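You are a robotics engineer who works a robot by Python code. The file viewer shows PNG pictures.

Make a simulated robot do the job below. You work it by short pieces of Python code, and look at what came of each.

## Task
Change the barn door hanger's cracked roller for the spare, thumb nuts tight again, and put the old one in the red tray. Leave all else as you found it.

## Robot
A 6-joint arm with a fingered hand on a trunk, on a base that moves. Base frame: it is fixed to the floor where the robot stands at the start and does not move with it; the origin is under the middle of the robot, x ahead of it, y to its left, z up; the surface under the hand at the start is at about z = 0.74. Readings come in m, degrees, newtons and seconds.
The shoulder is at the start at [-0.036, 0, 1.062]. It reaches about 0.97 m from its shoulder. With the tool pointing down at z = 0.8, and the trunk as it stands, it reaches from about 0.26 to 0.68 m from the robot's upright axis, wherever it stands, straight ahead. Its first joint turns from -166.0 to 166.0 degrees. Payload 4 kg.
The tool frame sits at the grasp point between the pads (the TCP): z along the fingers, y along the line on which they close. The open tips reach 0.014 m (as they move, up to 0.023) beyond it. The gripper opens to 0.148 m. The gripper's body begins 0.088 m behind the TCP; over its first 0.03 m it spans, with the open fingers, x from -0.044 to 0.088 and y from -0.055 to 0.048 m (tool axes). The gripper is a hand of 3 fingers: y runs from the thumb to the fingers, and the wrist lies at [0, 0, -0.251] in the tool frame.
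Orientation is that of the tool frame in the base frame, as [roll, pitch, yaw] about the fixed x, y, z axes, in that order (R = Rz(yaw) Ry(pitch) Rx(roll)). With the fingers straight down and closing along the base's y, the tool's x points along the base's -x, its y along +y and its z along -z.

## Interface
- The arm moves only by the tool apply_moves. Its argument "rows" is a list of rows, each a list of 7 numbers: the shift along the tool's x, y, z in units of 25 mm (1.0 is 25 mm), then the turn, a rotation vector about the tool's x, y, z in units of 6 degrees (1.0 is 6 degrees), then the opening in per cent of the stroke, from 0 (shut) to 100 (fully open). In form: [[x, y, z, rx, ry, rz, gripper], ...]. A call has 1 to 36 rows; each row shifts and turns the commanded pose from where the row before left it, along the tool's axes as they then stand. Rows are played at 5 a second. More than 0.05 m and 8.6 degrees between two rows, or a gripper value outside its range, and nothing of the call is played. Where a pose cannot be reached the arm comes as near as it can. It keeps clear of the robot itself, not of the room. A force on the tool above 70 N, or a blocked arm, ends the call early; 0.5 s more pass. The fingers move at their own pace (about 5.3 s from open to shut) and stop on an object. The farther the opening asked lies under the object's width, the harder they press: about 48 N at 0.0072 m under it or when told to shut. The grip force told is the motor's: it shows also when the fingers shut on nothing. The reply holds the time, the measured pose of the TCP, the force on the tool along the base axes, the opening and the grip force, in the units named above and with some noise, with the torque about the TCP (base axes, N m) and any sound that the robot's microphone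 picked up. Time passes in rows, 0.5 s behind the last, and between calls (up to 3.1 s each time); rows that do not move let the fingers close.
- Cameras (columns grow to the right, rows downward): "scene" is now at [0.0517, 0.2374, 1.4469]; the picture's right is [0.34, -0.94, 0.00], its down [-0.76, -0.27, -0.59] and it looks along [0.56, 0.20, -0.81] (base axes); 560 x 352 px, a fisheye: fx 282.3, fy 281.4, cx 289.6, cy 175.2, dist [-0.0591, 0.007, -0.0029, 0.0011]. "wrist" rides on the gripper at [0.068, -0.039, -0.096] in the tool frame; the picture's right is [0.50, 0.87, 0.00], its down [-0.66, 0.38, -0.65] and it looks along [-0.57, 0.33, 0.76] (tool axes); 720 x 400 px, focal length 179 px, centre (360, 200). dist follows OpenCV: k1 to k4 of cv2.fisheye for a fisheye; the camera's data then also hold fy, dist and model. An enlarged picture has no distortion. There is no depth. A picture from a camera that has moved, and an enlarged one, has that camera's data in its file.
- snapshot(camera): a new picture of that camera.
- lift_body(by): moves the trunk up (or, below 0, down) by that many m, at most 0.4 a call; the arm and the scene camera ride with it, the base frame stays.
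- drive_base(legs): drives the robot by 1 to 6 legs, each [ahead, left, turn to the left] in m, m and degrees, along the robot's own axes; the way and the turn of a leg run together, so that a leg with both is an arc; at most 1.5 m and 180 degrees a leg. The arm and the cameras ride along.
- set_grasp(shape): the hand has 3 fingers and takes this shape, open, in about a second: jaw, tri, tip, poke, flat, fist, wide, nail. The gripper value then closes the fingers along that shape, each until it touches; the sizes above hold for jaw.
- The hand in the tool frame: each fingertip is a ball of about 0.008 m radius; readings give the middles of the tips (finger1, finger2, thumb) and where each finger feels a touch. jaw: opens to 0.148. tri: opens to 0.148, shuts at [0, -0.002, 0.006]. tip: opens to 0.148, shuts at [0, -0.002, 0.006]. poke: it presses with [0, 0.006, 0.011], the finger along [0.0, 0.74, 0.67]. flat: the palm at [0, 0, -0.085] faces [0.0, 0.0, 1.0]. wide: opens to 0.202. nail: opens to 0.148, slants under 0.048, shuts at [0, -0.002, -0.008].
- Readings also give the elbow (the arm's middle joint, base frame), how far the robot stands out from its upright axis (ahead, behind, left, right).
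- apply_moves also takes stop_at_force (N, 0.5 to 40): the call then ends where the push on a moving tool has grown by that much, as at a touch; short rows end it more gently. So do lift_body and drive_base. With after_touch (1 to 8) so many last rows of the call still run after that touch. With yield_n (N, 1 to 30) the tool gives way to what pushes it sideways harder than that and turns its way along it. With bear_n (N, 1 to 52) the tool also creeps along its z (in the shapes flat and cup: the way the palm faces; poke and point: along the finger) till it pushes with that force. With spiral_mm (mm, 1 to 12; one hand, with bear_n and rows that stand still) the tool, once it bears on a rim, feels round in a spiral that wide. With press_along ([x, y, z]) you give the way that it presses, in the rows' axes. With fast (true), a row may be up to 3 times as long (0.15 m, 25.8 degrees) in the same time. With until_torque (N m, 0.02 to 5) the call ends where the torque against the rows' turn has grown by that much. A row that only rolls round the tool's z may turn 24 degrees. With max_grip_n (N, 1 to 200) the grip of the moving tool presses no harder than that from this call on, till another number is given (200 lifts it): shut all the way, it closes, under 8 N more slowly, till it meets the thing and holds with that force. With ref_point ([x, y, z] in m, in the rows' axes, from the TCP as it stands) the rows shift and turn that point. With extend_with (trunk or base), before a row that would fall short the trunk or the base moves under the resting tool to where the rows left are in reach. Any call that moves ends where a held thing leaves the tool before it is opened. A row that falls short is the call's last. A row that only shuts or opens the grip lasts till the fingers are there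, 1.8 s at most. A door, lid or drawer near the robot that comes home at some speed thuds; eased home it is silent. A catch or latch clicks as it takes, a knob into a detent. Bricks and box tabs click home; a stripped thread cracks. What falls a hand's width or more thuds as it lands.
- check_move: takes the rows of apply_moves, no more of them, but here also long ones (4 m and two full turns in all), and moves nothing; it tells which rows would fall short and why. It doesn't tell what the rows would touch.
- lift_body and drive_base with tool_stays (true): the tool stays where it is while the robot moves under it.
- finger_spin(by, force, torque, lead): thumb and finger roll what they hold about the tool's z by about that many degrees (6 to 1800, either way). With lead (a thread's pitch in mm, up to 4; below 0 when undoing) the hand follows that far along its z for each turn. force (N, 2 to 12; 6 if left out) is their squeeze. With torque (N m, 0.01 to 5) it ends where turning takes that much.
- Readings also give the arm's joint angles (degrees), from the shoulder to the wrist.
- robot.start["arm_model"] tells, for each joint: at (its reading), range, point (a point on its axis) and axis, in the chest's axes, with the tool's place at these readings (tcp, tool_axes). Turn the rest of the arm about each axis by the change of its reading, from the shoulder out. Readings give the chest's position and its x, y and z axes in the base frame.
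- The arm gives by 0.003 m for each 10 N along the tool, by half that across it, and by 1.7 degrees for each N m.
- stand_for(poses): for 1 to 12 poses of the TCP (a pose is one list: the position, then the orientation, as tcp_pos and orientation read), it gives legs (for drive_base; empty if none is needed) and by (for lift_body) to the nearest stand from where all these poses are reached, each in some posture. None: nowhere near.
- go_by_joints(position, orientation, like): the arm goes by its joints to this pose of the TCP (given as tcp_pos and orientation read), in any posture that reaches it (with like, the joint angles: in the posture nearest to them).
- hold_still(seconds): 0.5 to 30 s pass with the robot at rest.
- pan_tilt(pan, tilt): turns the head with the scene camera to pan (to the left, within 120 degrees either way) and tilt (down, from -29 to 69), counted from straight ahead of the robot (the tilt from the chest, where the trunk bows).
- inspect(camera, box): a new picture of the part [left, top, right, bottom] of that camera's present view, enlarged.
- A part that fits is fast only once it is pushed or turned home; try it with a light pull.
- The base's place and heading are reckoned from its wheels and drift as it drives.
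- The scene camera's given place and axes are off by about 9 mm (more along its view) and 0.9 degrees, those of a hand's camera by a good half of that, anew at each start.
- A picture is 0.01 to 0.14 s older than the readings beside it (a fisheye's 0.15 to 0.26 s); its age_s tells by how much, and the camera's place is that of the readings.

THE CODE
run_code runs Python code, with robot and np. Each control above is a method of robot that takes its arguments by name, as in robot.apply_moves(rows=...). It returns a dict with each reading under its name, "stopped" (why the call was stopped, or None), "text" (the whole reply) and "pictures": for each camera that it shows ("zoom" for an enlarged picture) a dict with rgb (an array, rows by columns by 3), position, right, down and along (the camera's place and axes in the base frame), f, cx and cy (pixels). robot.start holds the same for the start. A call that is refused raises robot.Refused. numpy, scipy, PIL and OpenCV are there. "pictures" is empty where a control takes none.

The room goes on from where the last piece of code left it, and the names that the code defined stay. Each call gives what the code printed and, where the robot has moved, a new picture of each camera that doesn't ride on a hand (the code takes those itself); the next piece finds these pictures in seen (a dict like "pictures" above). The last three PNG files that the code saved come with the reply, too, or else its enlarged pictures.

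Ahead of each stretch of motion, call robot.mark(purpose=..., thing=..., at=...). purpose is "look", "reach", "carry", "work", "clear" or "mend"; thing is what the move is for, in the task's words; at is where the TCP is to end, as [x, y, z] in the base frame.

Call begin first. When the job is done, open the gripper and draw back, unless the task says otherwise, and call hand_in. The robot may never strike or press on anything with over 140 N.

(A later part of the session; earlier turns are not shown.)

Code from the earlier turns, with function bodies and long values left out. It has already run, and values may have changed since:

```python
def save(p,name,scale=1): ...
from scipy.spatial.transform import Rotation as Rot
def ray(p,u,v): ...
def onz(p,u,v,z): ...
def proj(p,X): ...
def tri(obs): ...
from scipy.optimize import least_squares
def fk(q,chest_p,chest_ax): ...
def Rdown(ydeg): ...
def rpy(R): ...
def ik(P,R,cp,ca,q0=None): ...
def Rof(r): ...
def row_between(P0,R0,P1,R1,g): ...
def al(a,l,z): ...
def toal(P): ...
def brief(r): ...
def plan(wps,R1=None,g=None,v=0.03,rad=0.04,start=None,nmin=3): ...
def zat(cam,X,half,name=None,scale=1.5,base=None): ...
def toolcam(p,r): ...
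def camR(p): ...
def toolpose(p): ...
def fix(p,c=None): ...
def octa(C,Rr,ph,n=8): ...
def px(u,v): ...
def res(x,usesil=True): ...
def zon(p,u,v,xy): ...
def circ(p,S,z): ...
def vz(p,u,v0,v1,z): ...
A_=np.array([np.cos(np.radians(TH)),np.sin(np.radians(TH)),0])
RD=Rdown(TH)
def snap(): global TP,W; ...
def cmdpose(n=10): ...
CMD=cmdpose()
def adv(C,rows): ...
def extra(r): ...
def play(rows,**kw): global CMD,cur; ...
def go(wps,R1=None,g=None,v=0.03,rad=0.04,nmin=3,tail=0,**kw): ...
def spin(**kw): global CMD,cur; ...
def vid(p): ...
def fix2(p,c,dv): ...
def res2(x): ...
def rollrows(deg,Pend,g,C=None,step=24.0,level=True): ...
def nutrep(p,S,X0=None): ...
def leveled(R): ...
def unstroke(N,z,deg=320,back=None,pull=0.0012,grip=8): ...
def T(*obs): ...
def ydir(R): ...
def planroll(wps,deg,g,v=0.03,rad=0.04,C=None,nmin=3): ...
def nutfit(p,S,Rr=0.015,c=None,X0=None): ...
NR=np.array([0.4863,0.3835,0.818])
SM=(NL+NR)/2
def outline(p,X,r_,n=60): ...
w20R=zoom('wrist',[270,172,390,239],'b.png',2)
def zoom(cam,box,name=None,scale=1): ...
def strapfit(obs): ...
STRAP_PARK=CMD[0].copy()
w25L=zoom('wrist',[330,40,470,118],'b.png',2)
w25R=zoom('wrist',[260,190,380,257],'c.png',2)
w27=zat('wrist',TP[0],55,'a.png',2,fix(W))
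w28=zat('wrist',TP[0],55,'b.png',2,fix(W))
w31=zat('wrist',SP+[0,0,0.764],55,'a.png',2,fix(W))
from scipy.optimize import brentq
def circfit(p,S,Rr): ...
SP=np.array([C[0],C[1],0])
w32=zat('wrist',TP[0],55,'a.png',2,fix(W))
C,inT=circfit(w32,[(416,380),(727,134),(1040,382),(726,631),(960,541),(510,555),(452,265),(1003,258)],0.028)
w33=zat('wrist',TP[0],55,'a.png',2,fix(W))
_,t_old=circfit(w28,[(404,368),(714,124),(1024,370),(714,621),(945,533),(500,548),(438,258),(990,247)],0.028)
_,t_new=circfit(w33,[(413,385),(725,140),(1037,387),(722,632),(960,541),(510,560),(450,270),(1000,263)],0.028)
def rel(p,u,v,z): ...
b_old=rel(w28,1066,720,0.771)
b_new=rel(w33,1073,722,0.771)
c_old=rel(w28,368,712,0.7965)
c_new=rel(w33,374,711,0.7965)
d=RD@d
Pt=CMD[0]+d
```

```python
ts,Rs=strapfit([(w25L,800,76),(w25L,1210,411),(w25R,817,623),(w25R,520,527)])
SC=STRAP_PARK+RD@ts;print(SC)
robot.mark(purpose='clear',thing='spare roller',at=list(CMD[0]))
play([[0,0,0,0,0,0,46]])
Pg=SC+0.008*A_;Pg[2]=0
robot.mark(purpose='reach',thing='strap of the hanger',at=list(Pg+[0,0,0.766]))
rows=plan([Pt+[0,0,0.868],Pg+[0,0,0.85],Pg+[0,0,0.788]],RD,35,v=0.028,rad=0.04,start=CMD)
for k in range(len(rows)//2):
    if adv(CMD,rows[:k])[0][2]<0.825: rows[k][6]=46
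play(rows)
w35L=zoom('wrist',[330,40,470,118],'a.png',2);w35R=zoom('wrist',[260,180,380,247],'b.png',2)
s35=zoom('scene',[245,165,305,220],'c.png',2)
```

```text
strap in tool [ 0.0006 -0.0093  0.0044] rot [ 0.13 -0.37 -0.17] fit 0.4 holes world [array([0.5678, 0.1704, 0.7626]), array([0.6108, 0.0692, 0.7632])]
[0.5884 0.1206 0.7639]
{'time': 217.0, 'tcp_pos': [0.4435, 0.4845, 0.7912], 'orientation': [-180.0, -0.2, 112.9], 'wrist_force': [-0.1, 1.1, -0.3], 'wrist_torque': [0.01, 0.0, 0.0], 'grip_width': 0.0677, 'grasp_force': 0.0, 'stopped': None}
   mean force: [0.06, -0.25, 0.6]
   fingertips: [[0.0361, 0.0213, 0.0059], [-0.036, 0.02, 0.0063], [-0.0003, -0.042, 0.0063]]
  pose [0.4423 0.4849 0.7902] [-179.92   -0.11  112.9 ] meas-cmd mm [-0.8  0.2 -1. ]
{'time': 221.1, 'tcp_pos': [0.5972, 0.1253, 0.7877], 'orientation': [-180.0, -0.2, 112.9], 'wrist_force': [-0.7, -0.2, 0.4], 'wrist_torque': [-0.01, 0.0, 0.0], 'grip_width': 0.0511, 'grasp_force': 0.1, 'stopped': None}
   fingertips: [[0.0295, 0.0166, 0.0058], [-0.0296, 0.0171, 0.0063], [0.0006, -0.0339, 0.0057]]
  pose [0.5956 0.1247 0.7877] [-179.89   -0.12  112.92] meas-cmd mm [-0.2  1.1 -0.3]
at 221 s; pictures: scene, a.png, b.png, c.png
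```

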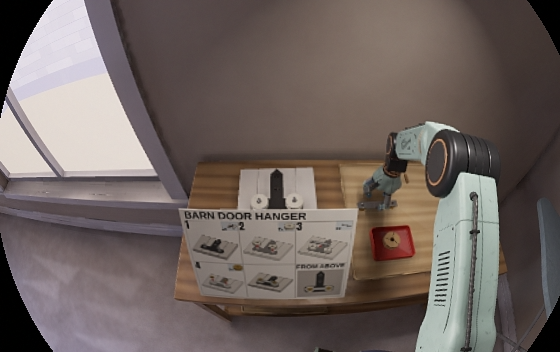

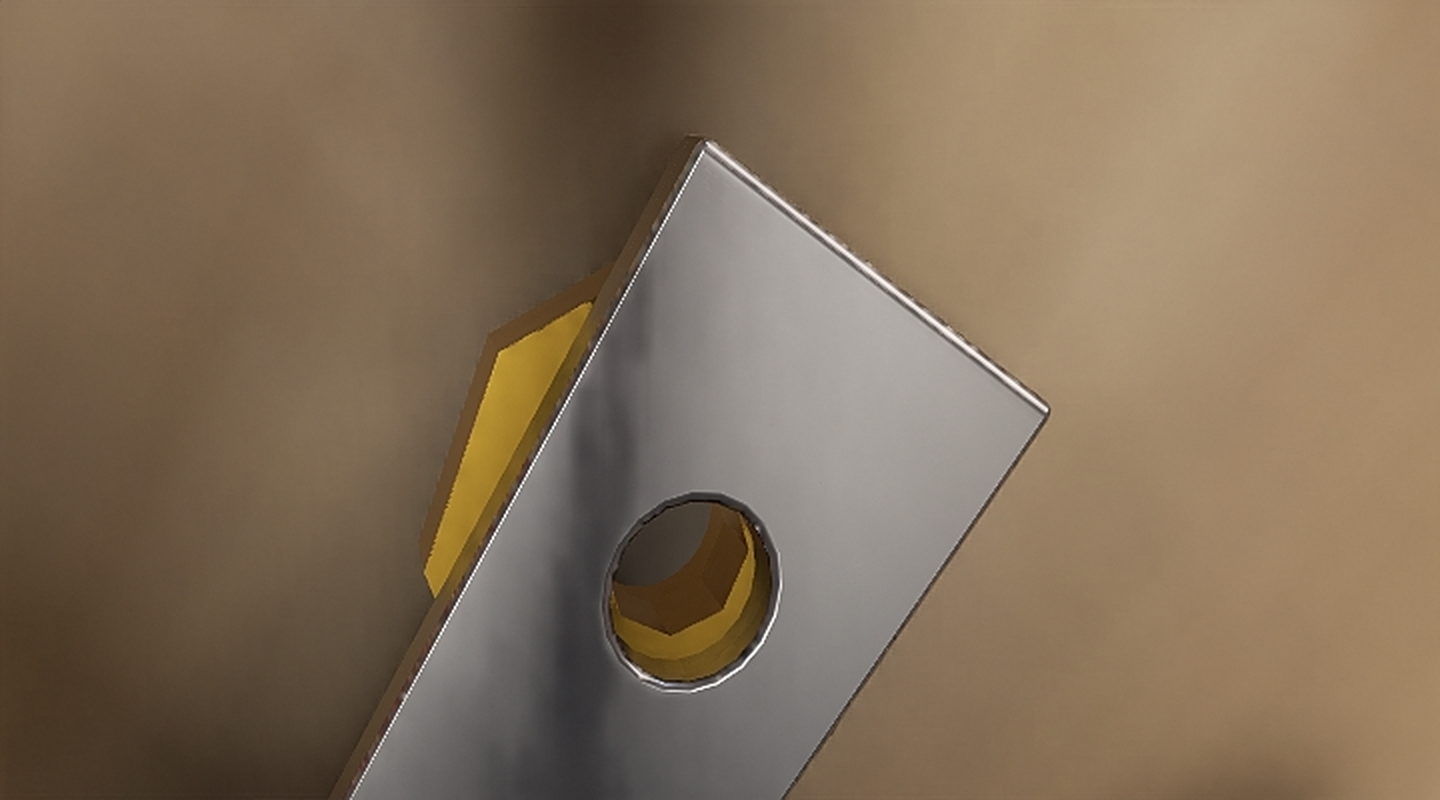

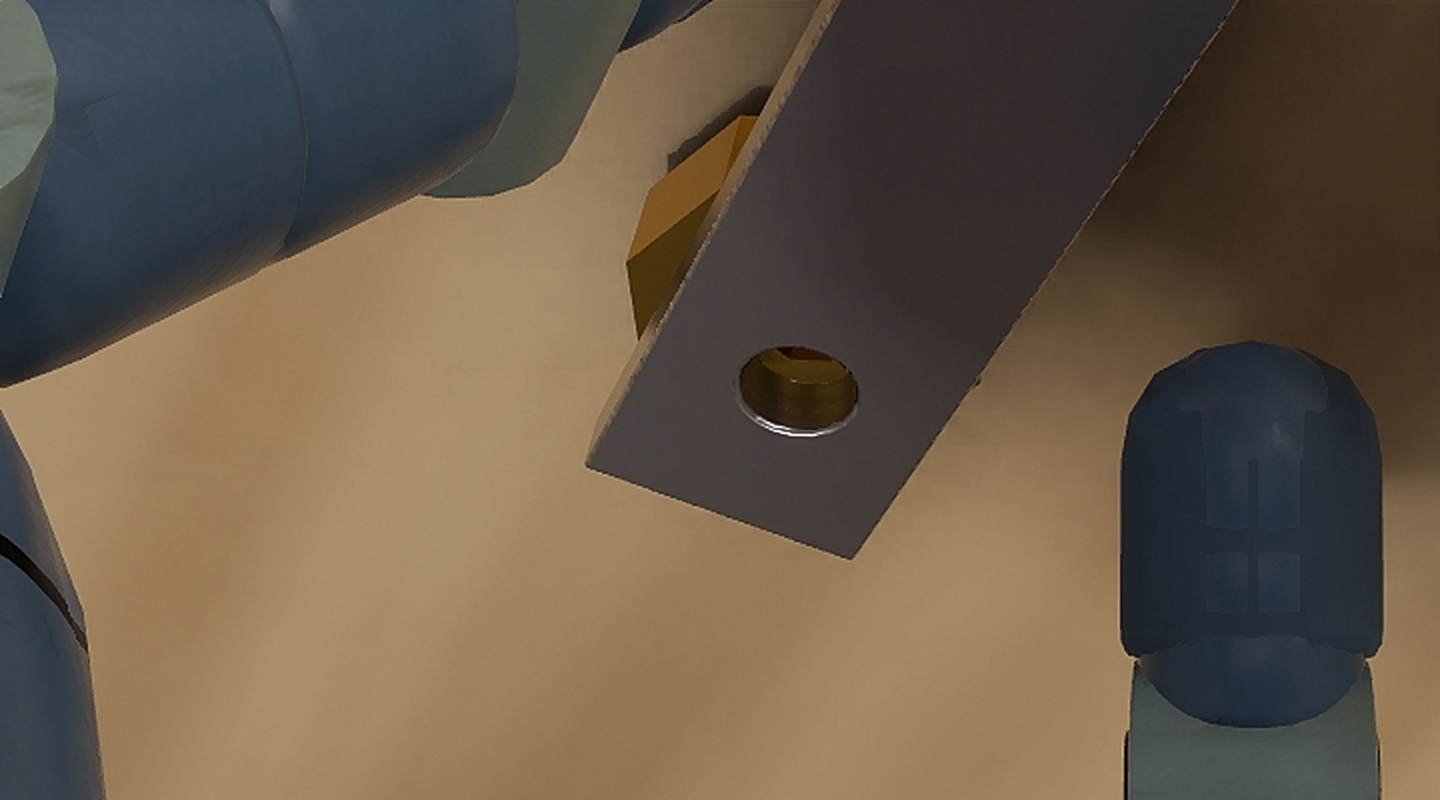

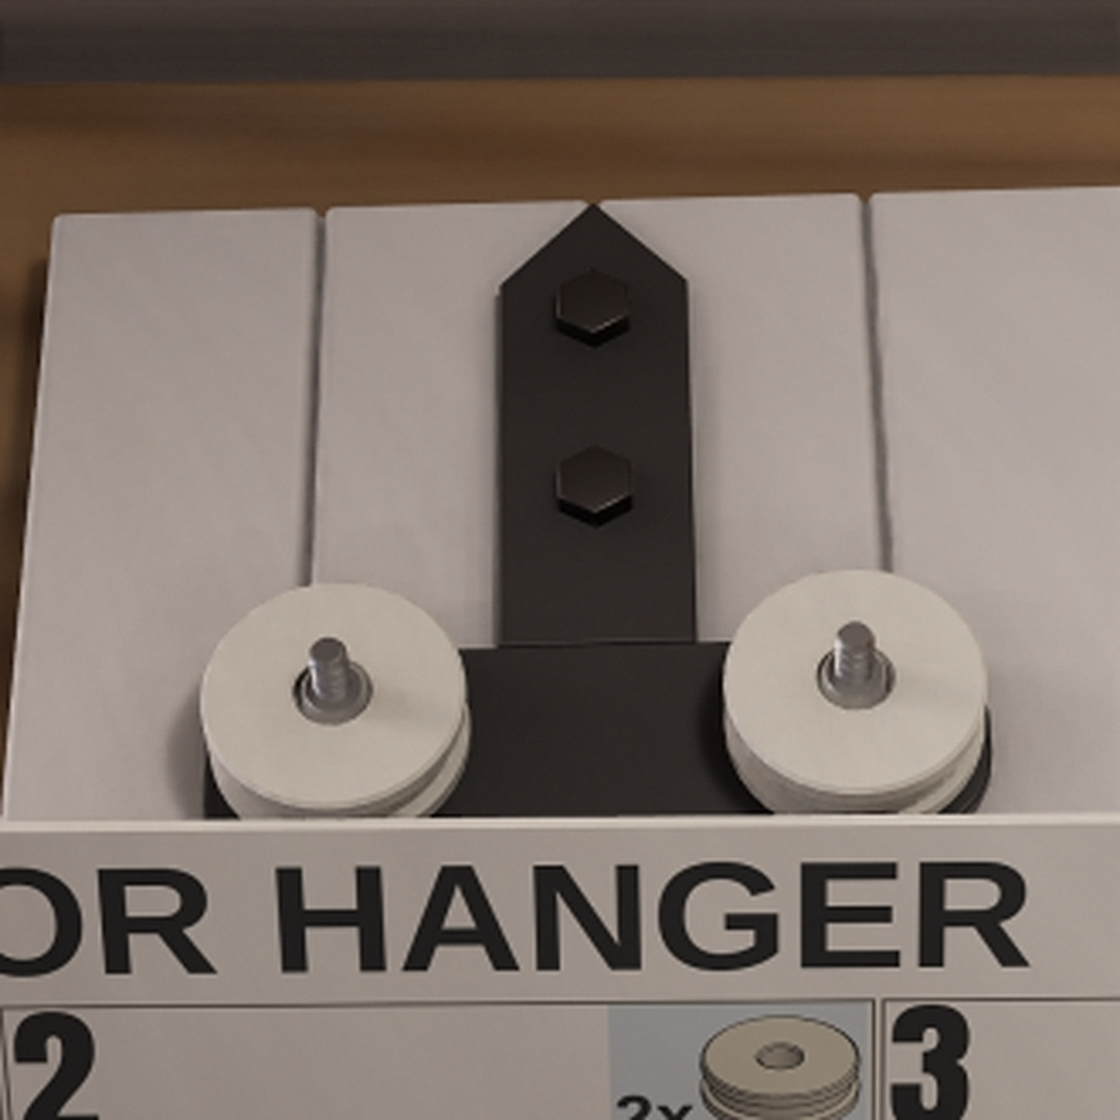

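```python
ts,Rs=strapfit([(w35L,707,135),(w35L,1054,408),(w35R,851,561),(w35R,584,466)])
SC2=(TP[0]+CMD[0])/2+RD@ts;print(SC2)
SC=(SC+SC2)/2;Pg=SC+0.008*A_;Pg[2]=0
go([Pg+[0,0,SC[2]+0.002]],RD,g=35,v=0.006)
play([[0,0,0,0,0,0,0]]*3,max_grip_n=15)
robot.mark(purpose='carry',thing='strap of the hanger',at=list(SM+0.009*A_-[0,0,0.012]))
go([Pg+[0,0,0.782]],RD,v=0.005)
w36L=zoom('wrist',[330,40,470,118],'a.png',2);w36R=zoom('wrist',[260,190,380,257],'b.png',2)
save(W,'c.png',2)
```

```text
strap in tool [-0.0017 -0.0084  0.025 ] rot [ 0.03 -0.53 -0.16] fit 0.3 holes world [array([0.5669, 0.1706, 0.7623]), array([0.61  , 0.0694, 0.7631])]
[0.5886 0.1194 0.7629]
{'time': 222.1, 'tcp_pos': [0.5967, 0.1237, 0.7641], 'orientation': [-179.9, -0.3, 112.9], 'wrist_force': [0.3, -0.2, -0.4], 'wrist_torque': [-0.04, -0.03, -0.02], 'grip_width': 0.0511, 'grasp_force': 0.2, 'stopped': None}
   fingertips: [[0.0295, 0.0166, 0.0058], [-0.0296, 0.0171, 0.0063], [0.0006, -0.0339, 0.0057]]
  pose [0.5956 0.1235 0.7653] [-179.71   -0.06  112.95] meas-cmd mm [-0.3  0.4 -0. ]
{'time': 224.7, 'tcp_pos': [0.5969, 0.1238, 0.7645], 'orientation': [-180.0, -0.2, 112.9], 'wrist_force': [-1.2, 0.2, -0.5], 'wrist_torque': [-0.01, 0.02, 0.02], 'grip_width': 0.0264, 'grasp_force': 15.3, 'stopped': None}
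   mean force: [0.13, 0.17, 0.17]
   fingertips: [[0.0057, 0.0085, 0.0018], [-0.0081, 0.0083, 0.0024], [-0.0006, -0.0259, 0.0052]]
   touch: [[0.0033, 0.0048, 0.0027], [-0.0072, 0.0047, 0.0025], [0.0001, -0.0206, 0.0059]]
  pose [0.5959 0.1237 0.7657] [-179.76   -0.03  112.97] meas-cmd mm [-0.   0.6  0.3]
{'time': 225.9, 'tcp_pos': [0.5958, 0.125, 0.7824], 'orientation': [179.9, -0.2, 112.9], 'wrist_force': [0.9, 0.5, -1.8], 'wrist_torque': [0.01, -0.05, 0.01], 'grip_width': 0.0264, 'grasp_force': 15.2, 'stopped': None}
   fingertips: [[0.0052, 0.008, 0.0018], [-0.0081, 0.0083, 0.0024], [-0.0006, -0.0259, 0.0052]]
   touch: [[0.0033, 0.004, 0.003], [-0.0056, 0.0041, 0.0027], [0.0009, -0.021, 0.006]]
  pose [0.597  0.1243 0.7827] [-179.96   -0.1   112.86] meas-cmd mm [1.1 1.2 0.7]
at 226 s; pictures: scene, a.png, b.png, c.png
```

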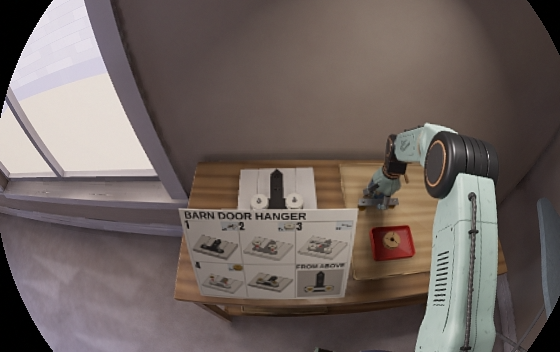

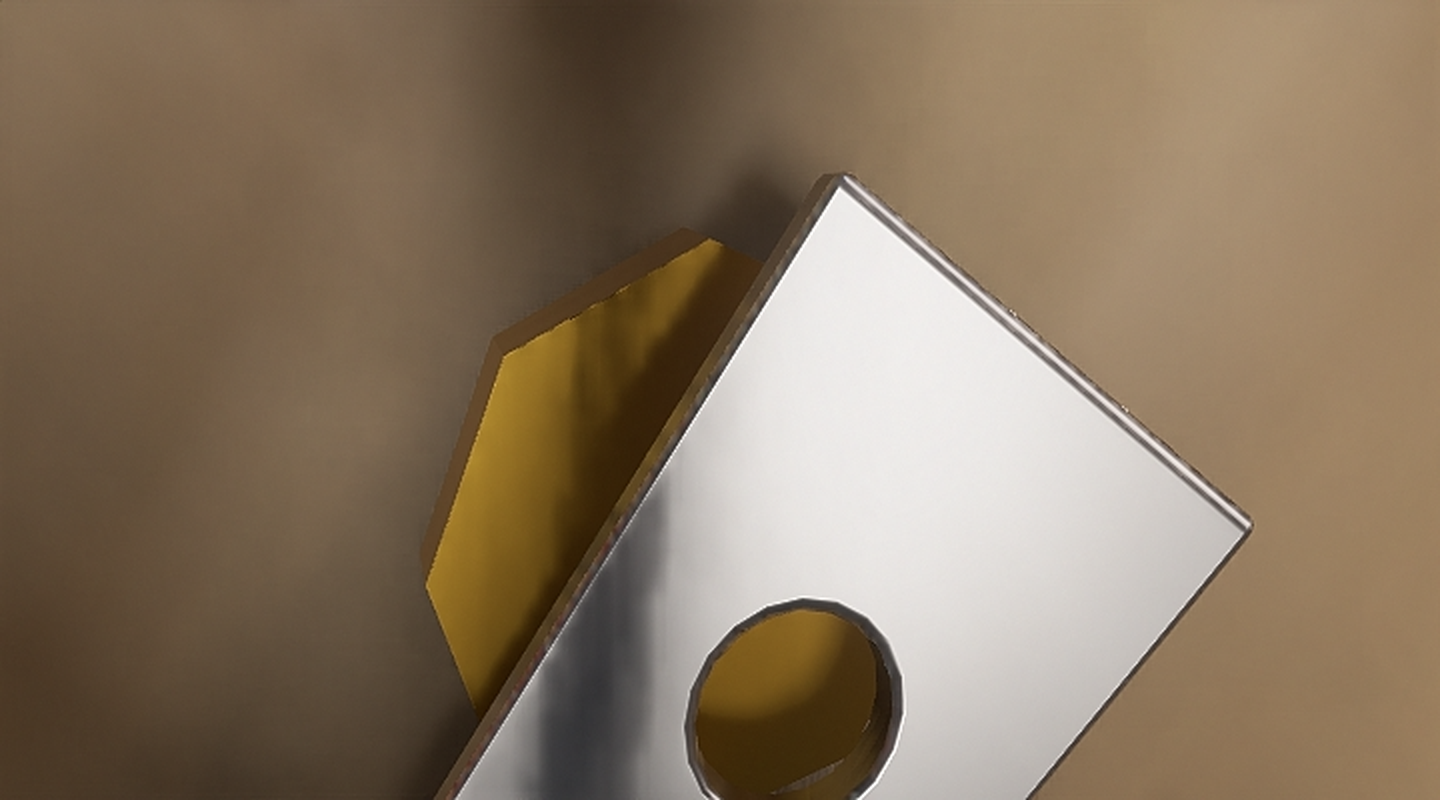

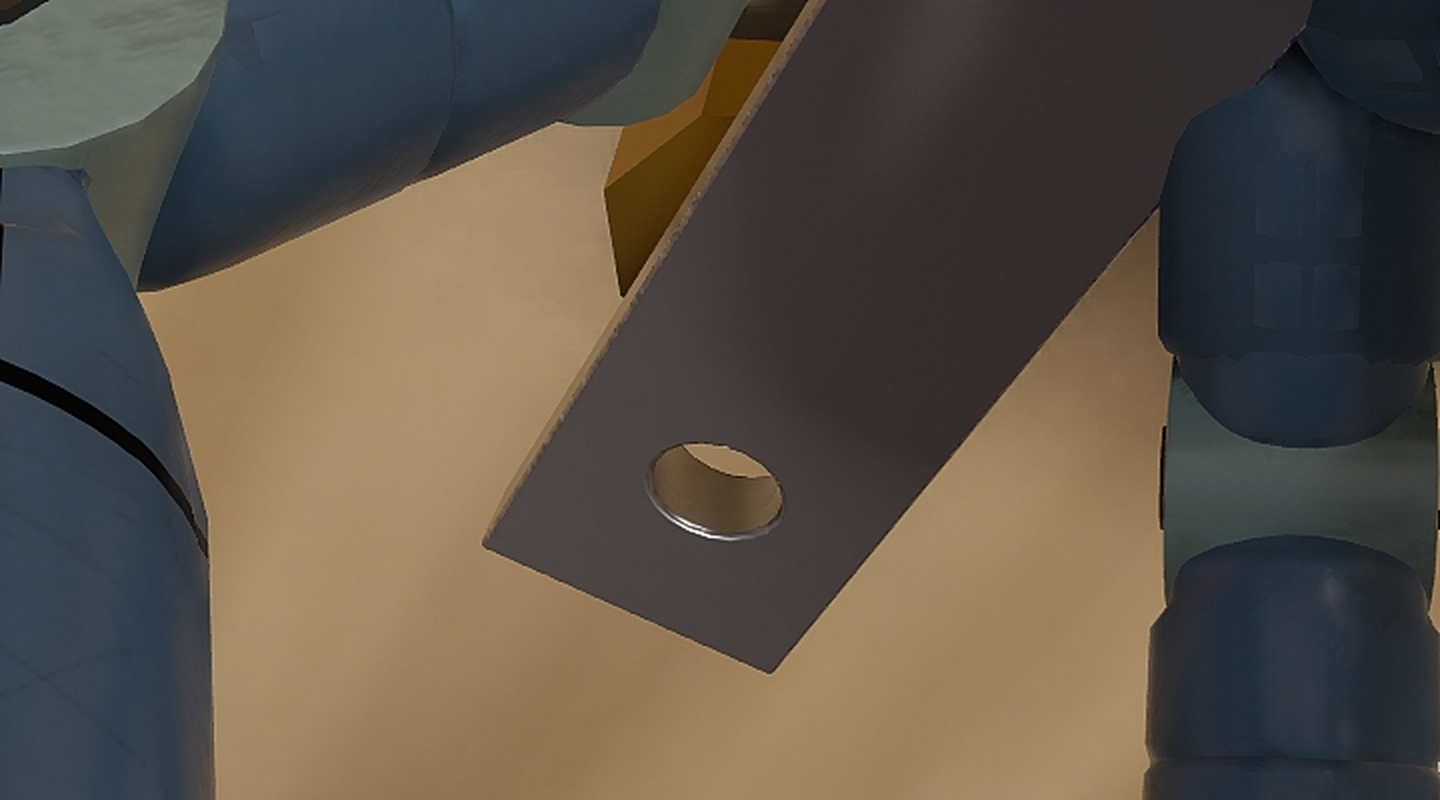

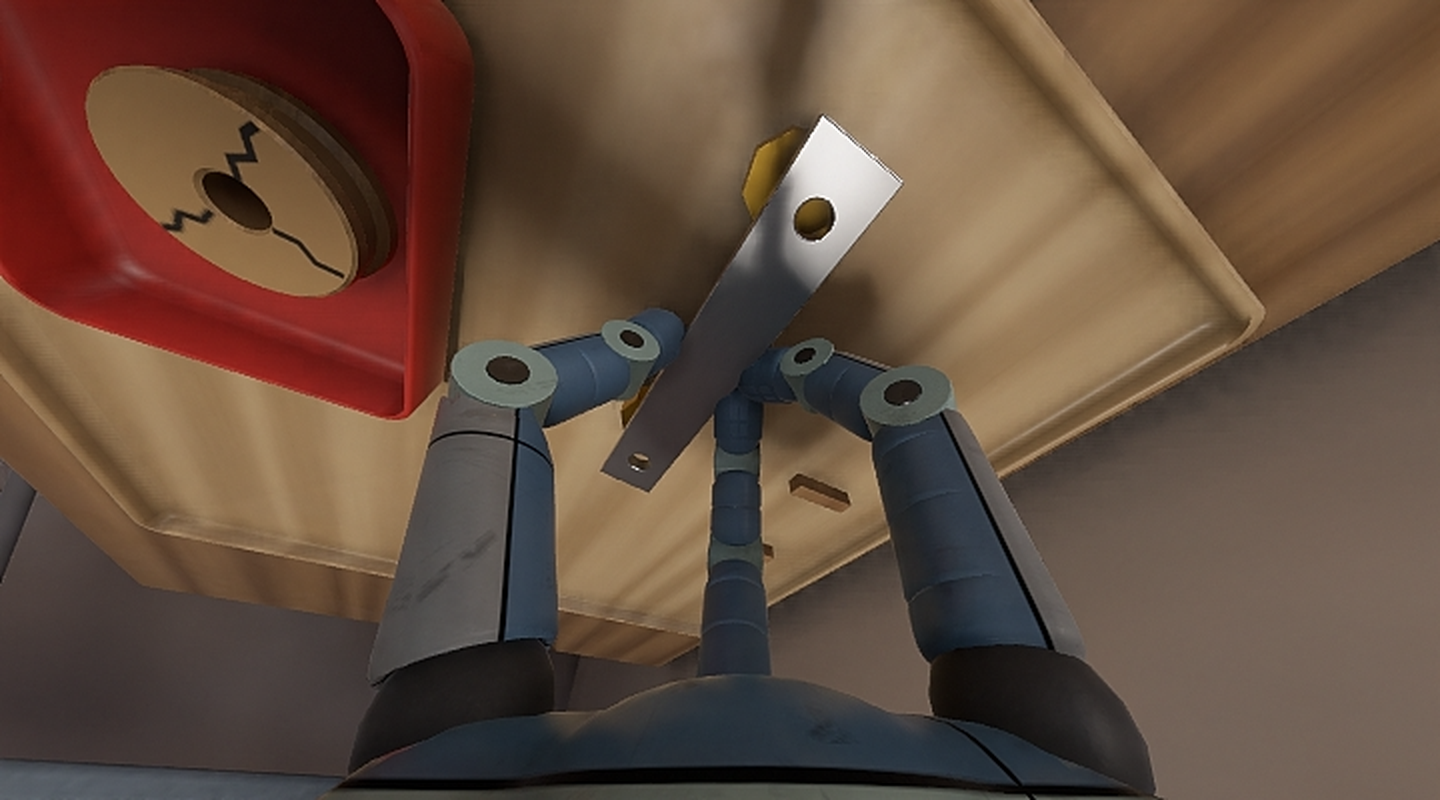

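```python
ts,Rs=strapfit([(w36L,845,169),(w36L,1258,523),(w36R,772,676),(w36R,480,544)])
RS=Rdown(23.0)@Rs.T
SM=np.array([(0.4432+0.4862)/2,(0.4850+0.3837)/2,0])
Ph=SM+[0,0,0.8245]-RS@ts;print(Ph,rpy(RS))
go([[CMD[0][0],CMD[0][1],0.85],Ph+[0,0,0.028],Ph],RS,v=0.018,rad=0.04)
w37f=W;save(W,'c.png',2)
w37L=zoom('wrist',[335,50,475,128],'a.png',2);w37R=zoom('wrist',[260,190,380,257],'b.png',2)
```

```text
strap in tool [-0.0014 -0.0089  0.001 ] rot [-6.46  0.01  1.87] fit 1.1 holes world [array([0.5697, 0.1709, 0.7819]), array([0.6091, 0.0682, 0.7815])]
[0.4722 0.4394 0.8245] [-173.539    -0.0929  114.8675]
{'time': 230.9, 'tcp_pos': [0.4721, 0.4395, 0.8254], 'orientation': [-173.8, -0.1, 114.8], 'wrist_force': [-0.4, 0.6, -2.1], 'wrist_torque': [0.03, -0.06, 0.0], 'grip_width': 0.0257, 'grasp_force': 15.0, 'stopped': None}
   fingertips: [[0.0051, 0.0084, 0.002], [-0.0081, 0.0083, 0.0024], [-0.0006, -0.0259, 0.0052]]
   touch: [[0.004, 0.0032, 0.0026], [-0.006, 0.0025, 0.0014], [-0.0001, -0.0217, 0.006]]
  pose [0.4734 0.4392 0.8246] [-173.74   -0.08  114.99] meas-cmd mm [ 1.2 -0.2  0.1]
at 231 s; pictures: scene, c.png, a.png, b.png
```

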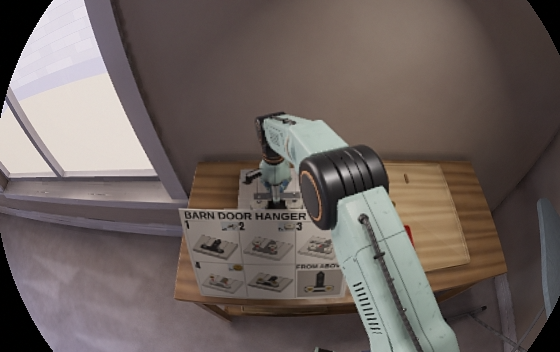

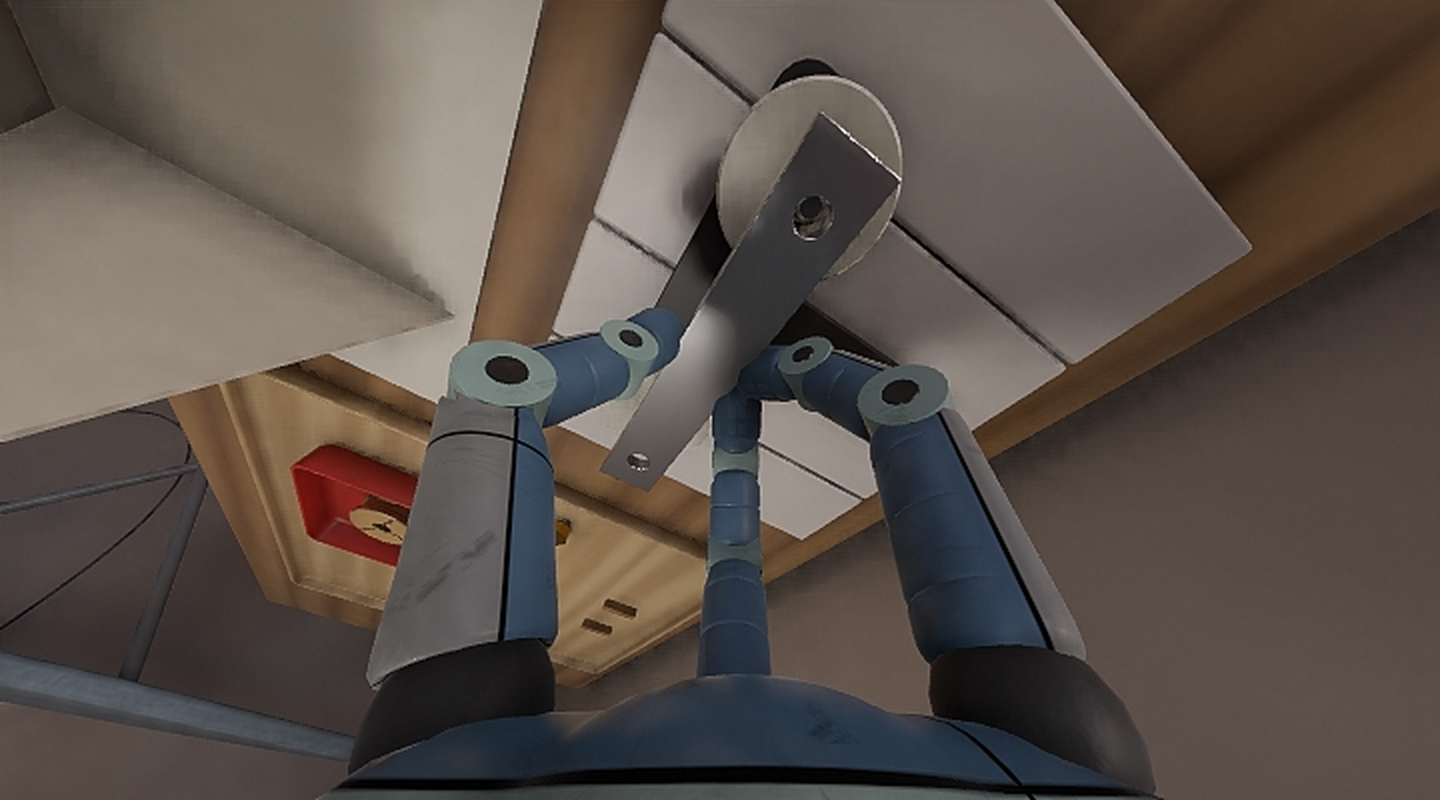

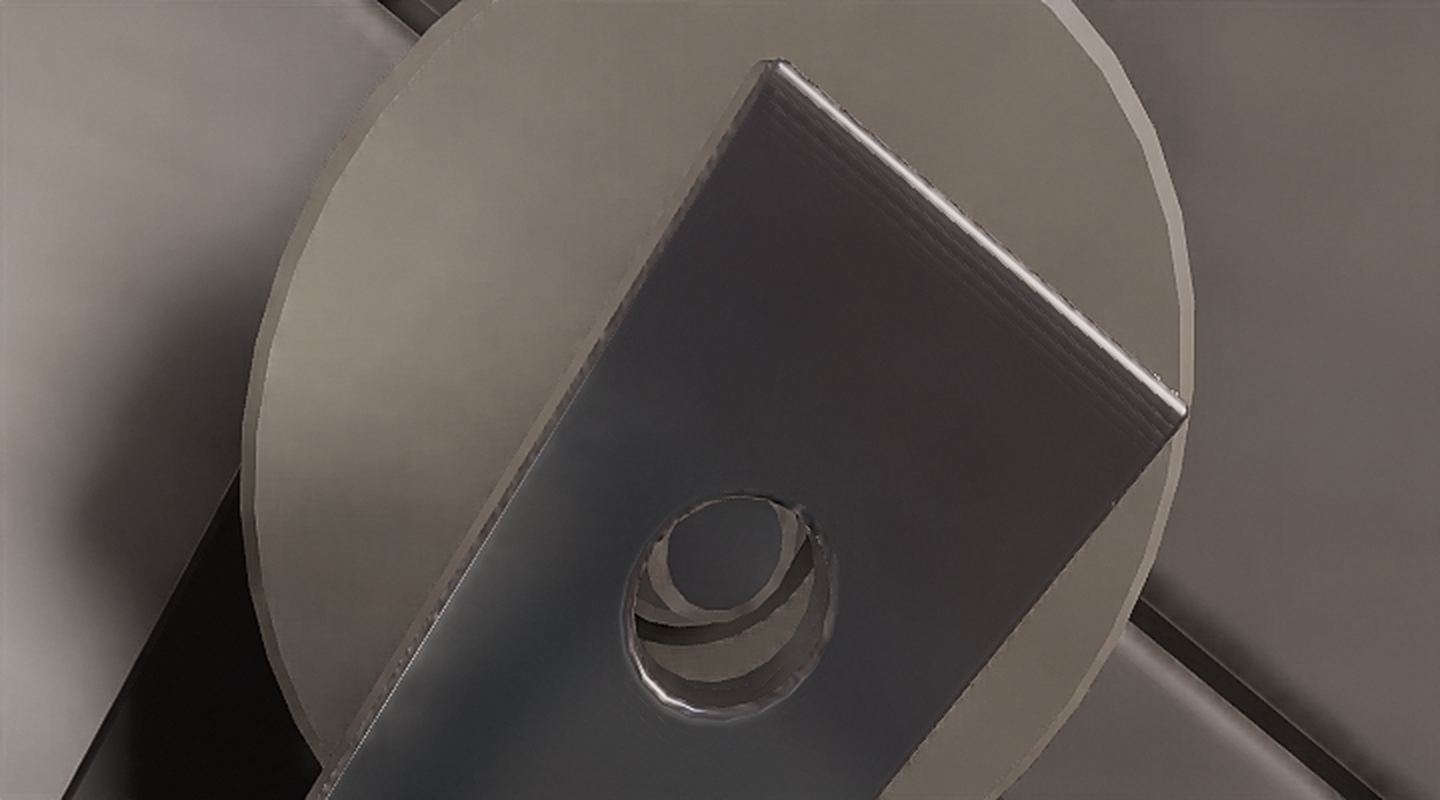

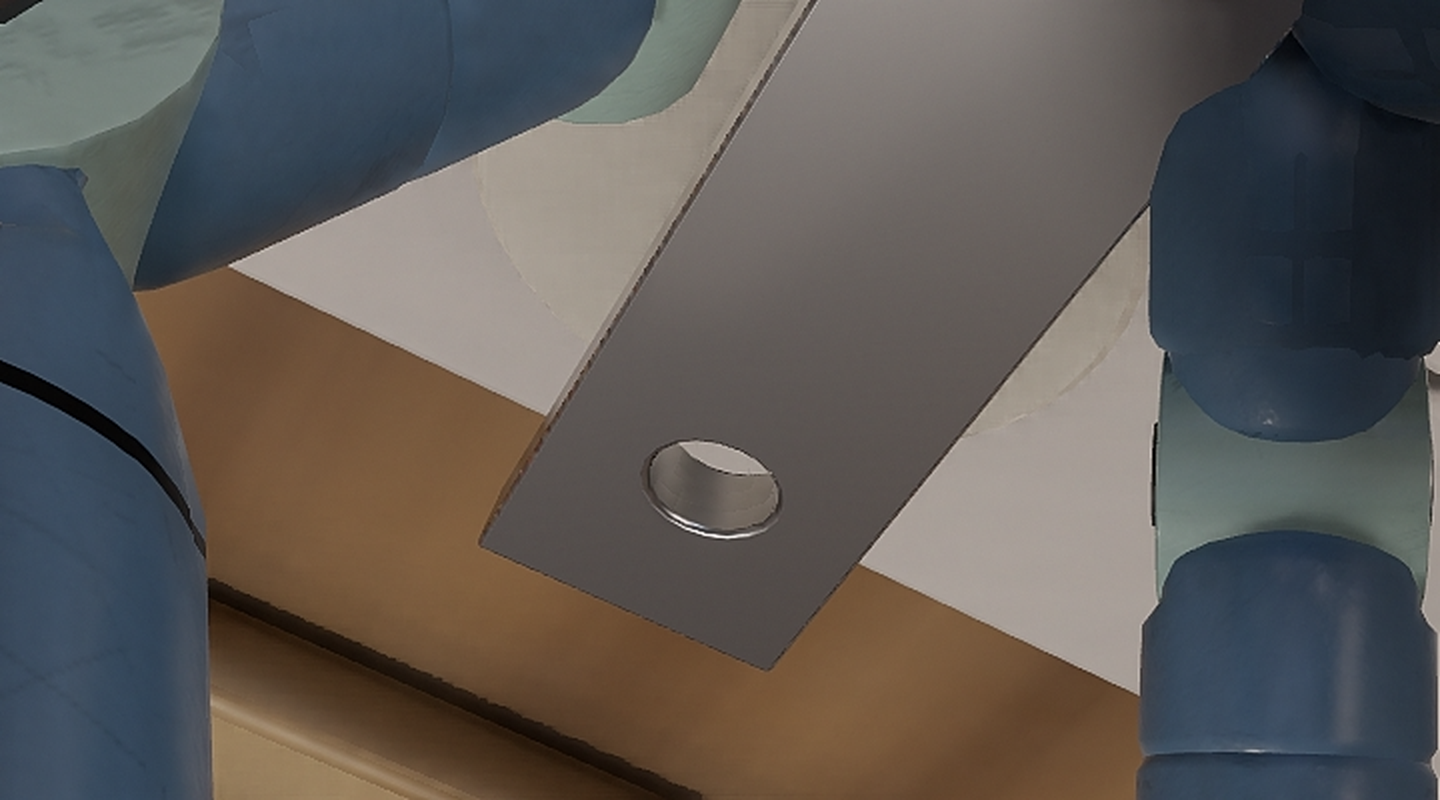

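```python
ts,Rs=strapfit([(w37L,779,55),(w37L,1192,409),(w37R,768,672),(w37R,477,543)])
P,R=toolpose(w37L);HL,HR=[P+R@(ts+Rs@np.array([k*0.055,0,0.006])) for k in (1,-1)]
qL,qR=fix(w37L),fix(w37R)
SL=circ(qL,[(668,560),(675,590),(700,608),(730,608),(760,592),(781,555),(778,515)],0.8132);print(SL)
def circ_fixed(p,S,z,Rr,c0):
    Q=np.array([onz(p,u/2,v/2,z)[:2] for u,v in S]);s=least_squares(lambda c:np.linalg.norm(Q-c,axis=1)-Rr,c0[:2]);return s.x,s.fun
c37=circ_fixed(qR,[(479,170),(490,225),(525,285),(580,335),(975,433),(1050,400),(1110,345),(1142,280)],0.7955,0.028,NR)
c20=circ_fixed(fix(w20R),[(404,290),(415,355),(450,420),(490,462),(800,561),(880,546),(970,500),(1030,430),(1054,350)],0.7955,0.028,NR)
s20=onz(fix(w20R),702/2,485/2,0.8132);print(c37,c20,s20)
SR=np.r_[c37[0]+s20[:2]-c20[0],0.8132]
print('L',toal(SL[0]-HL),'R',toal(SR-HR),rpy(R@Rs))
# board edge direction in this view
a,b=onz(qR,240/2,272/2,0.766),onz(qR,1130/2,692/2,0.766);print(np.degrees(np.arctan2(*(b-a)[1::-1])))
a,b=onz(fix(w20R),30/2,415/2,0.766),onz(fix(w20R),1000/2,759/2,0.766);print(np.degrees(np.arctan2(*(b-a)[1::-1])), np.degrees(np.arctan2(0.4858-s20[1],0.4421-s20[0]))-90)
```

```text
strap in tool [-0.0014 -0.0094  0.0013] rot [-6.01 -0.09  1.71] fit 1.0 holes world [array([0.4437, 0.4845, 0.8243]), array([0.4871, 0.3834, 0.8245])]
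(array([0.4435, 0.4853, 0.8132]), np.float64(0.00298), np.float64(4e-05))
(array([0.4854, 0.3844]), array([-0.0007,  0.    ,  0.0003, -0.0001,  0.0001, -0.    , -0.0002,
       -0.0003])) (array([0.4845, 0.3848]), array([-0.0004, -0.0003, -0.0001, -0.0001,  0.0002,  0.0001, -0.0001,
       -0.0004, -0.0004])) [0.4846 0.3845 0.8132]
L [ 0.0002  0.0008 -0.0051] R [-0.0013  0.0013 -0.0053] [-179.7502    0.1089  113.282 ]
22.87253049893141
22.765297365274236 22.75424070030371
at 231 s; pictures: none, as the robot has not moved
```

```python
Rz=Rot.from_euler('z',-0.65,degrees=True).as_matrix()
Cs=CMD[0]+CMD[1]@ts;RS2=Rz@CMD[1];Pn=Cs+al(-0.0005,0.0009,0)-RS2@ts
rows=plan([Pn-[0,0,0.002]],RS2,0,start=CMD,nmin=2)
rows+=plan([Pn-[0,0,0.025]],RS2,0,v=0.002,start=adv(CMD,rows))
play(rows,stop_at_force=4)
w38L=zoom('wrist',[335,50,475,128],'a.png',2);w38R=zoom('wrist',[260,190,380,257],'b.png',2)
```

```text
{'time': 232.9, 'tcp_pos': [0.4715, 0.4398, 0.8186], 'orientation': [-173.7, 0.0, 114.4], 'wrist_force': [0.9, 0.2, -1.5], 'wrist_torque': [0.01, -0.02, 0.04], 'grip_width': 0.0257, 'grasp_force': 15.4, 'stopped': "stopped in row 7: the force on the tool changed by as much as was asked; the commanded pose now lies on the row's line, as far along as the tool got"}
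   fingertips: [[0.0045, 0.0066, 0.0021], [-0.0074, 0.007, 0.0024], [0.0005, -0.0265, 0.0063]]
   touch: [[0.004, 0.0027, 0.0035], [-0.0056, 0.0034, 0.001], [-0.0001, -0.0221, 0.0061]]
   stopped in row 7: the force on the tool changed by as much as was asked; the commanded pose now lies on the row's line, as far along as the tool got
cmd [0.4714 0.4405 0.8185] [-173.49   -0.14  114.22] tips [ 0.0049  0.0071  0.0029 -0.0079  0.0069  0.0019 -0.0002 -0.0269  0.0059] rms 0.00029
  pose [0.4719 0.44   0.817 ] [-173.8    -0.12  114.46] meas-cmd mm [ 0.5 -0.5 -1.5]
at 233 s; pictures: scene, a.png, b.png
```

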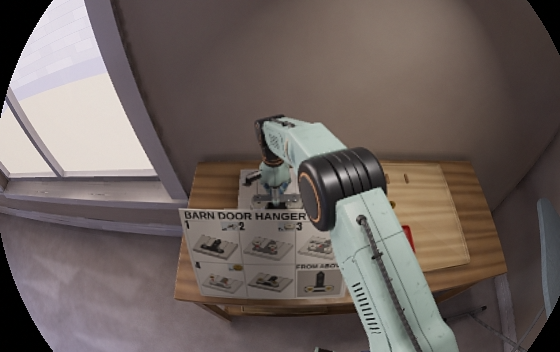

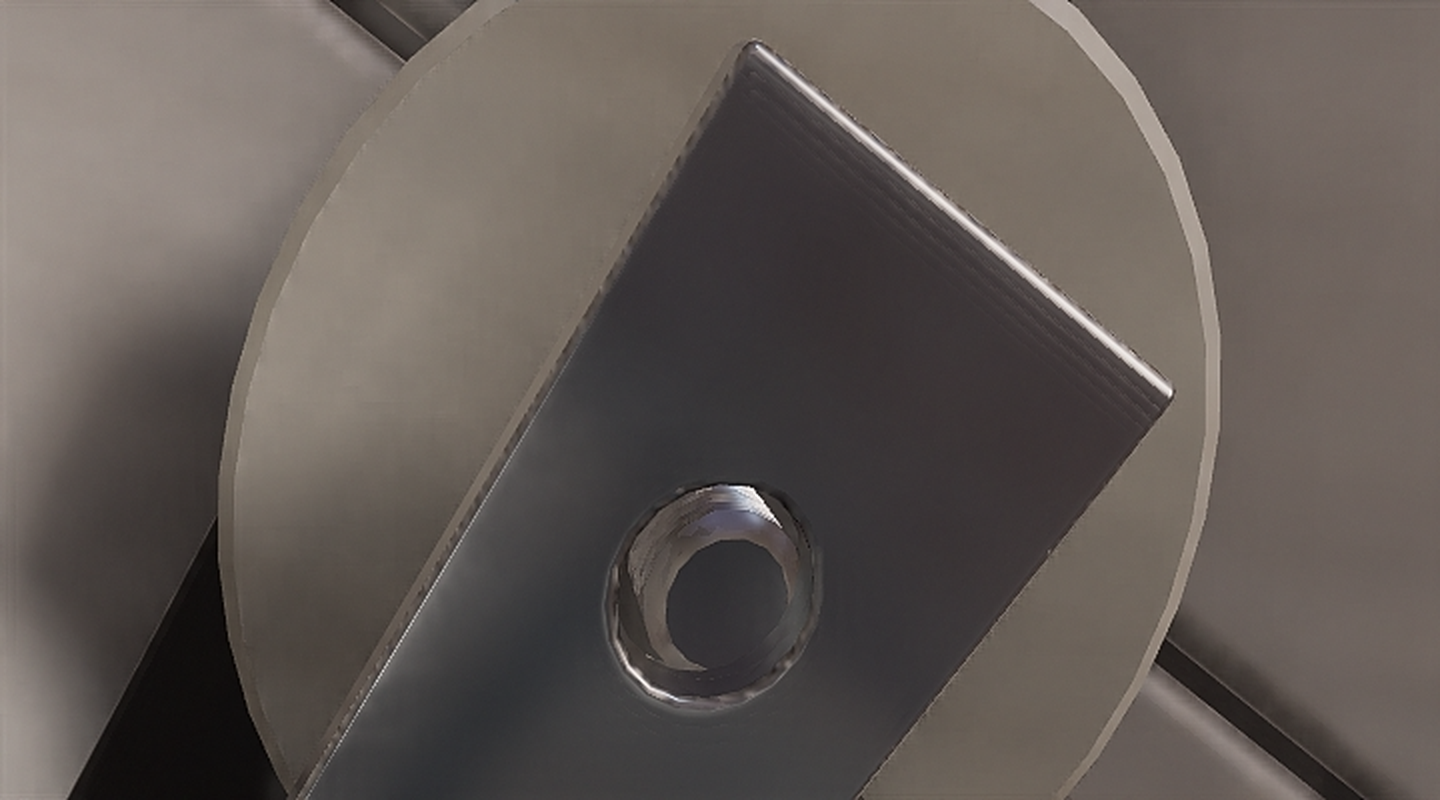

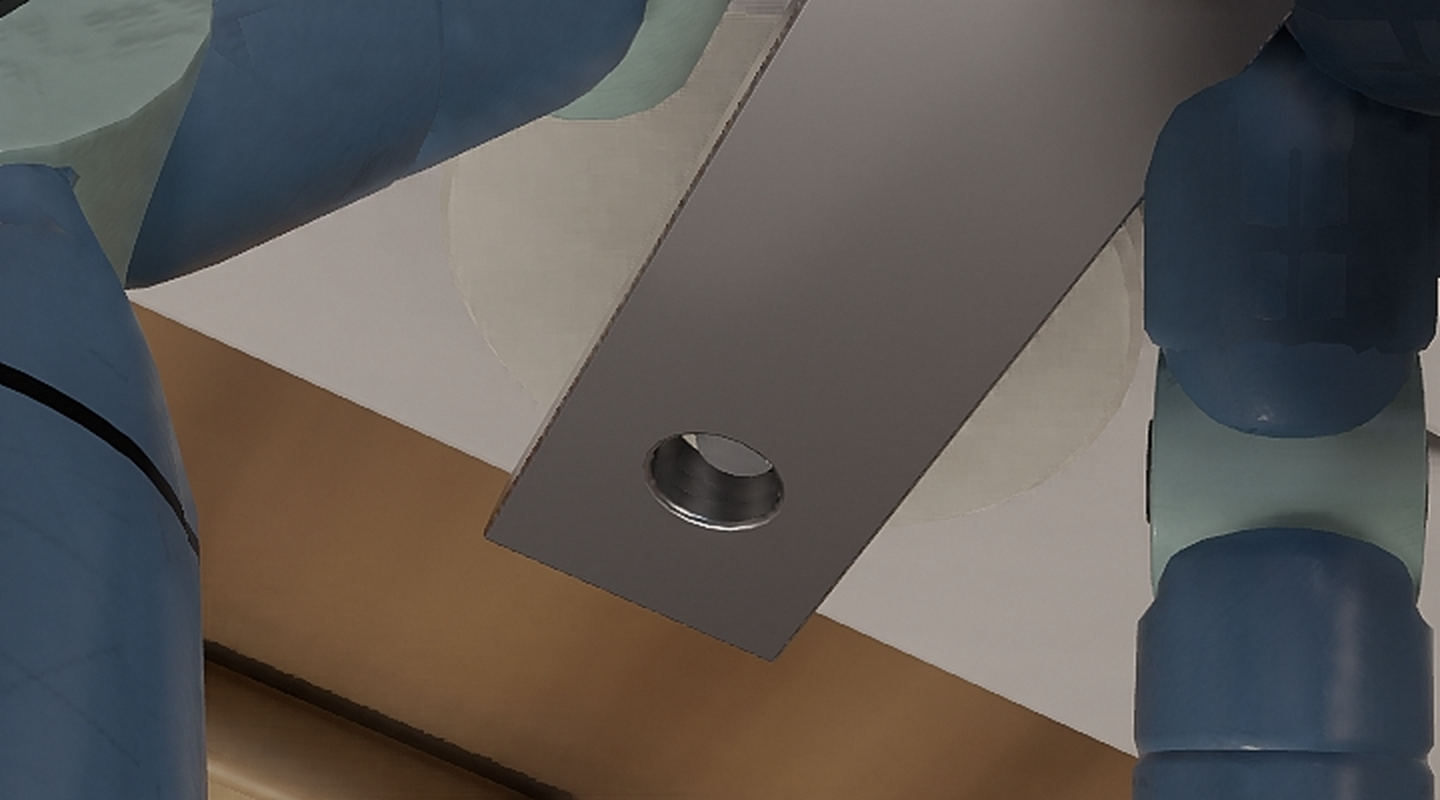

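```python
ts,Rs=strapfit([(w38L,755,36),(w38L,1179,392),(w38R,774,662),(w38R,482,537)])
P,R=toolpose(w38L);HL,HR=[P+R@(ts+Rs@np.array([k*0.055,0,0.006])) for k in (1,-1)]
qL,qR=fix(w38L),fix(w38R)
for z in (0.8120,0.8132):
    SL=circ(qL,[(665,610),(675,572),(700,547),(735,539),(768,552),(789,590),(785,622),(685,660)],z)
    c38=circ_fixed(qR,[(446,210),(455,275),(485,340),(535,403),(900,526),(1000,505),(1075,460),(1125,395)],z-0.0177,0.028,NR)
    SR=np.r_[c38[0]+s20[:2]-c20[0],z]
    print(SL,'L',toal(SL[0]-HL),'R',toal(SR-HR),toal(circ_fixed(qR,[(695,437),(698,452),(772,462),(768,472)],z,0.003,SR)[0].tolist()+[z]-HR),rpy(R@Rs))
print(toal(circ_fixed(qL,[(618,575),(622,615),(650,655),(700,670),(745,660),(785,622),(803,570)],HL[2],0.0045,HL)[0].tolist()+[HL[2]]-HL),circ(qL,[(618,575),(622,615),(650,655),(700,670),(745,660),(785,622),(803,570)],HL[2]))
```

```text
strap in tool [-0.0014 -0.01    0.0011] rot [-5.5   0.72  1.07] fit 1.0 holes world [array([0.4415, 0.4851, 0.8177]), array([0.4851, 0.3841, 0.8162])]
(array([0.4435, 0.4852, 0.812 ]), np.float64(0.00308), np.float64(5e-05)) L [ 0.002  -0.0007  0.0003] R [ 0.0007 -0.0021  0.0018] [ 0.0008 -0.0013  0.0018] [-179.2884   -0.7784  113.356 ]
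(array([0.4433, 0.4852, 0.8132]), np.float64(0.00305), np.float64(5e-05)) L [ 0.0018 -0.0006  0.0015] R [ 0.0004 -0.0005  0.003 ] [0.0006 0.0001 0.003 ] [-179.2884   -0.7784  113.356 ]
[ 0.0005 -0.0001  0.    ] (array([0.4418, 0.4853, 0.8117]), np.float64(0.00459), np.float64(4e-05))
at 233 s; pictures: none, as the robot has not moved
```

```python
Rz=Rot.from_euler('z',-0.5,degrees=True).as_matrix()
Cs=CMD[0]+CMD[1]@ts;RS2=Rz@CMD[1];Pn=Cs+al(0.0013,-0.0005,0)-RS2@ts
rows=plan([Pn],RS2,0,start=CMD,nmin=2)
rows+=plan([[Pn[0],Pn[1],0.7995]],RS2,0,v=0.002,start=adv(CMD,rows))
play(rows,stop_at_force=5)
w39L=zoom('wrist',[335,50,475,128],'a.png',2);w39R=zoom('wrist',[260,190,380,257],'b.png',2)
```

```text
{'time': 235.9, 'tcp_pos': [0.4734, 0.4405, 0.8036], 'orientation': [-173.4, 0.0, 113.6], 'wrist_force': [0.9, -0.2, 1.5], 'wrist_torque': [-0.02, -0.02, 0.04], 'grip_width': 0.0257, 'grasp_force': 14.6, 'stopped': "stopped in row 12: the force on the tool changed by as much as was asked; the commanded pose now lies on the row's line, as far along as the tool got"}
   fingertips: [[0.0045, 0.0066, 0.0021], [-0.0074, 0.007, 0.0024], [0.0005, -0.0265, 0.0063]]
   touch: [[0.0042, 0.0028, 0.0033], [-0.0066, 0.0029, 0.0029], [0.0002, -0.0226, 0.0066]]
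   stopped in row 12: the force on the tool changed by as much as was asked; the commanded pose now lies on the row's line, as far along as the tool got
cmd [0.4727 0.4401 0.8029] [-173.48   -0.1   113.71] tips [ 0.0049  0.0071  0.0031 -0.008   0.0071  0.0022 -0.     -0.0268  0.0062] rms 0.00027
  pose [0.4728 0.4401 0.8024] [-173.44   -0.13  113.71] meas-cmd mm [ 0.1 -0.1 -0.5]
at 236 s; pictures: scene, a.png, b.png
```

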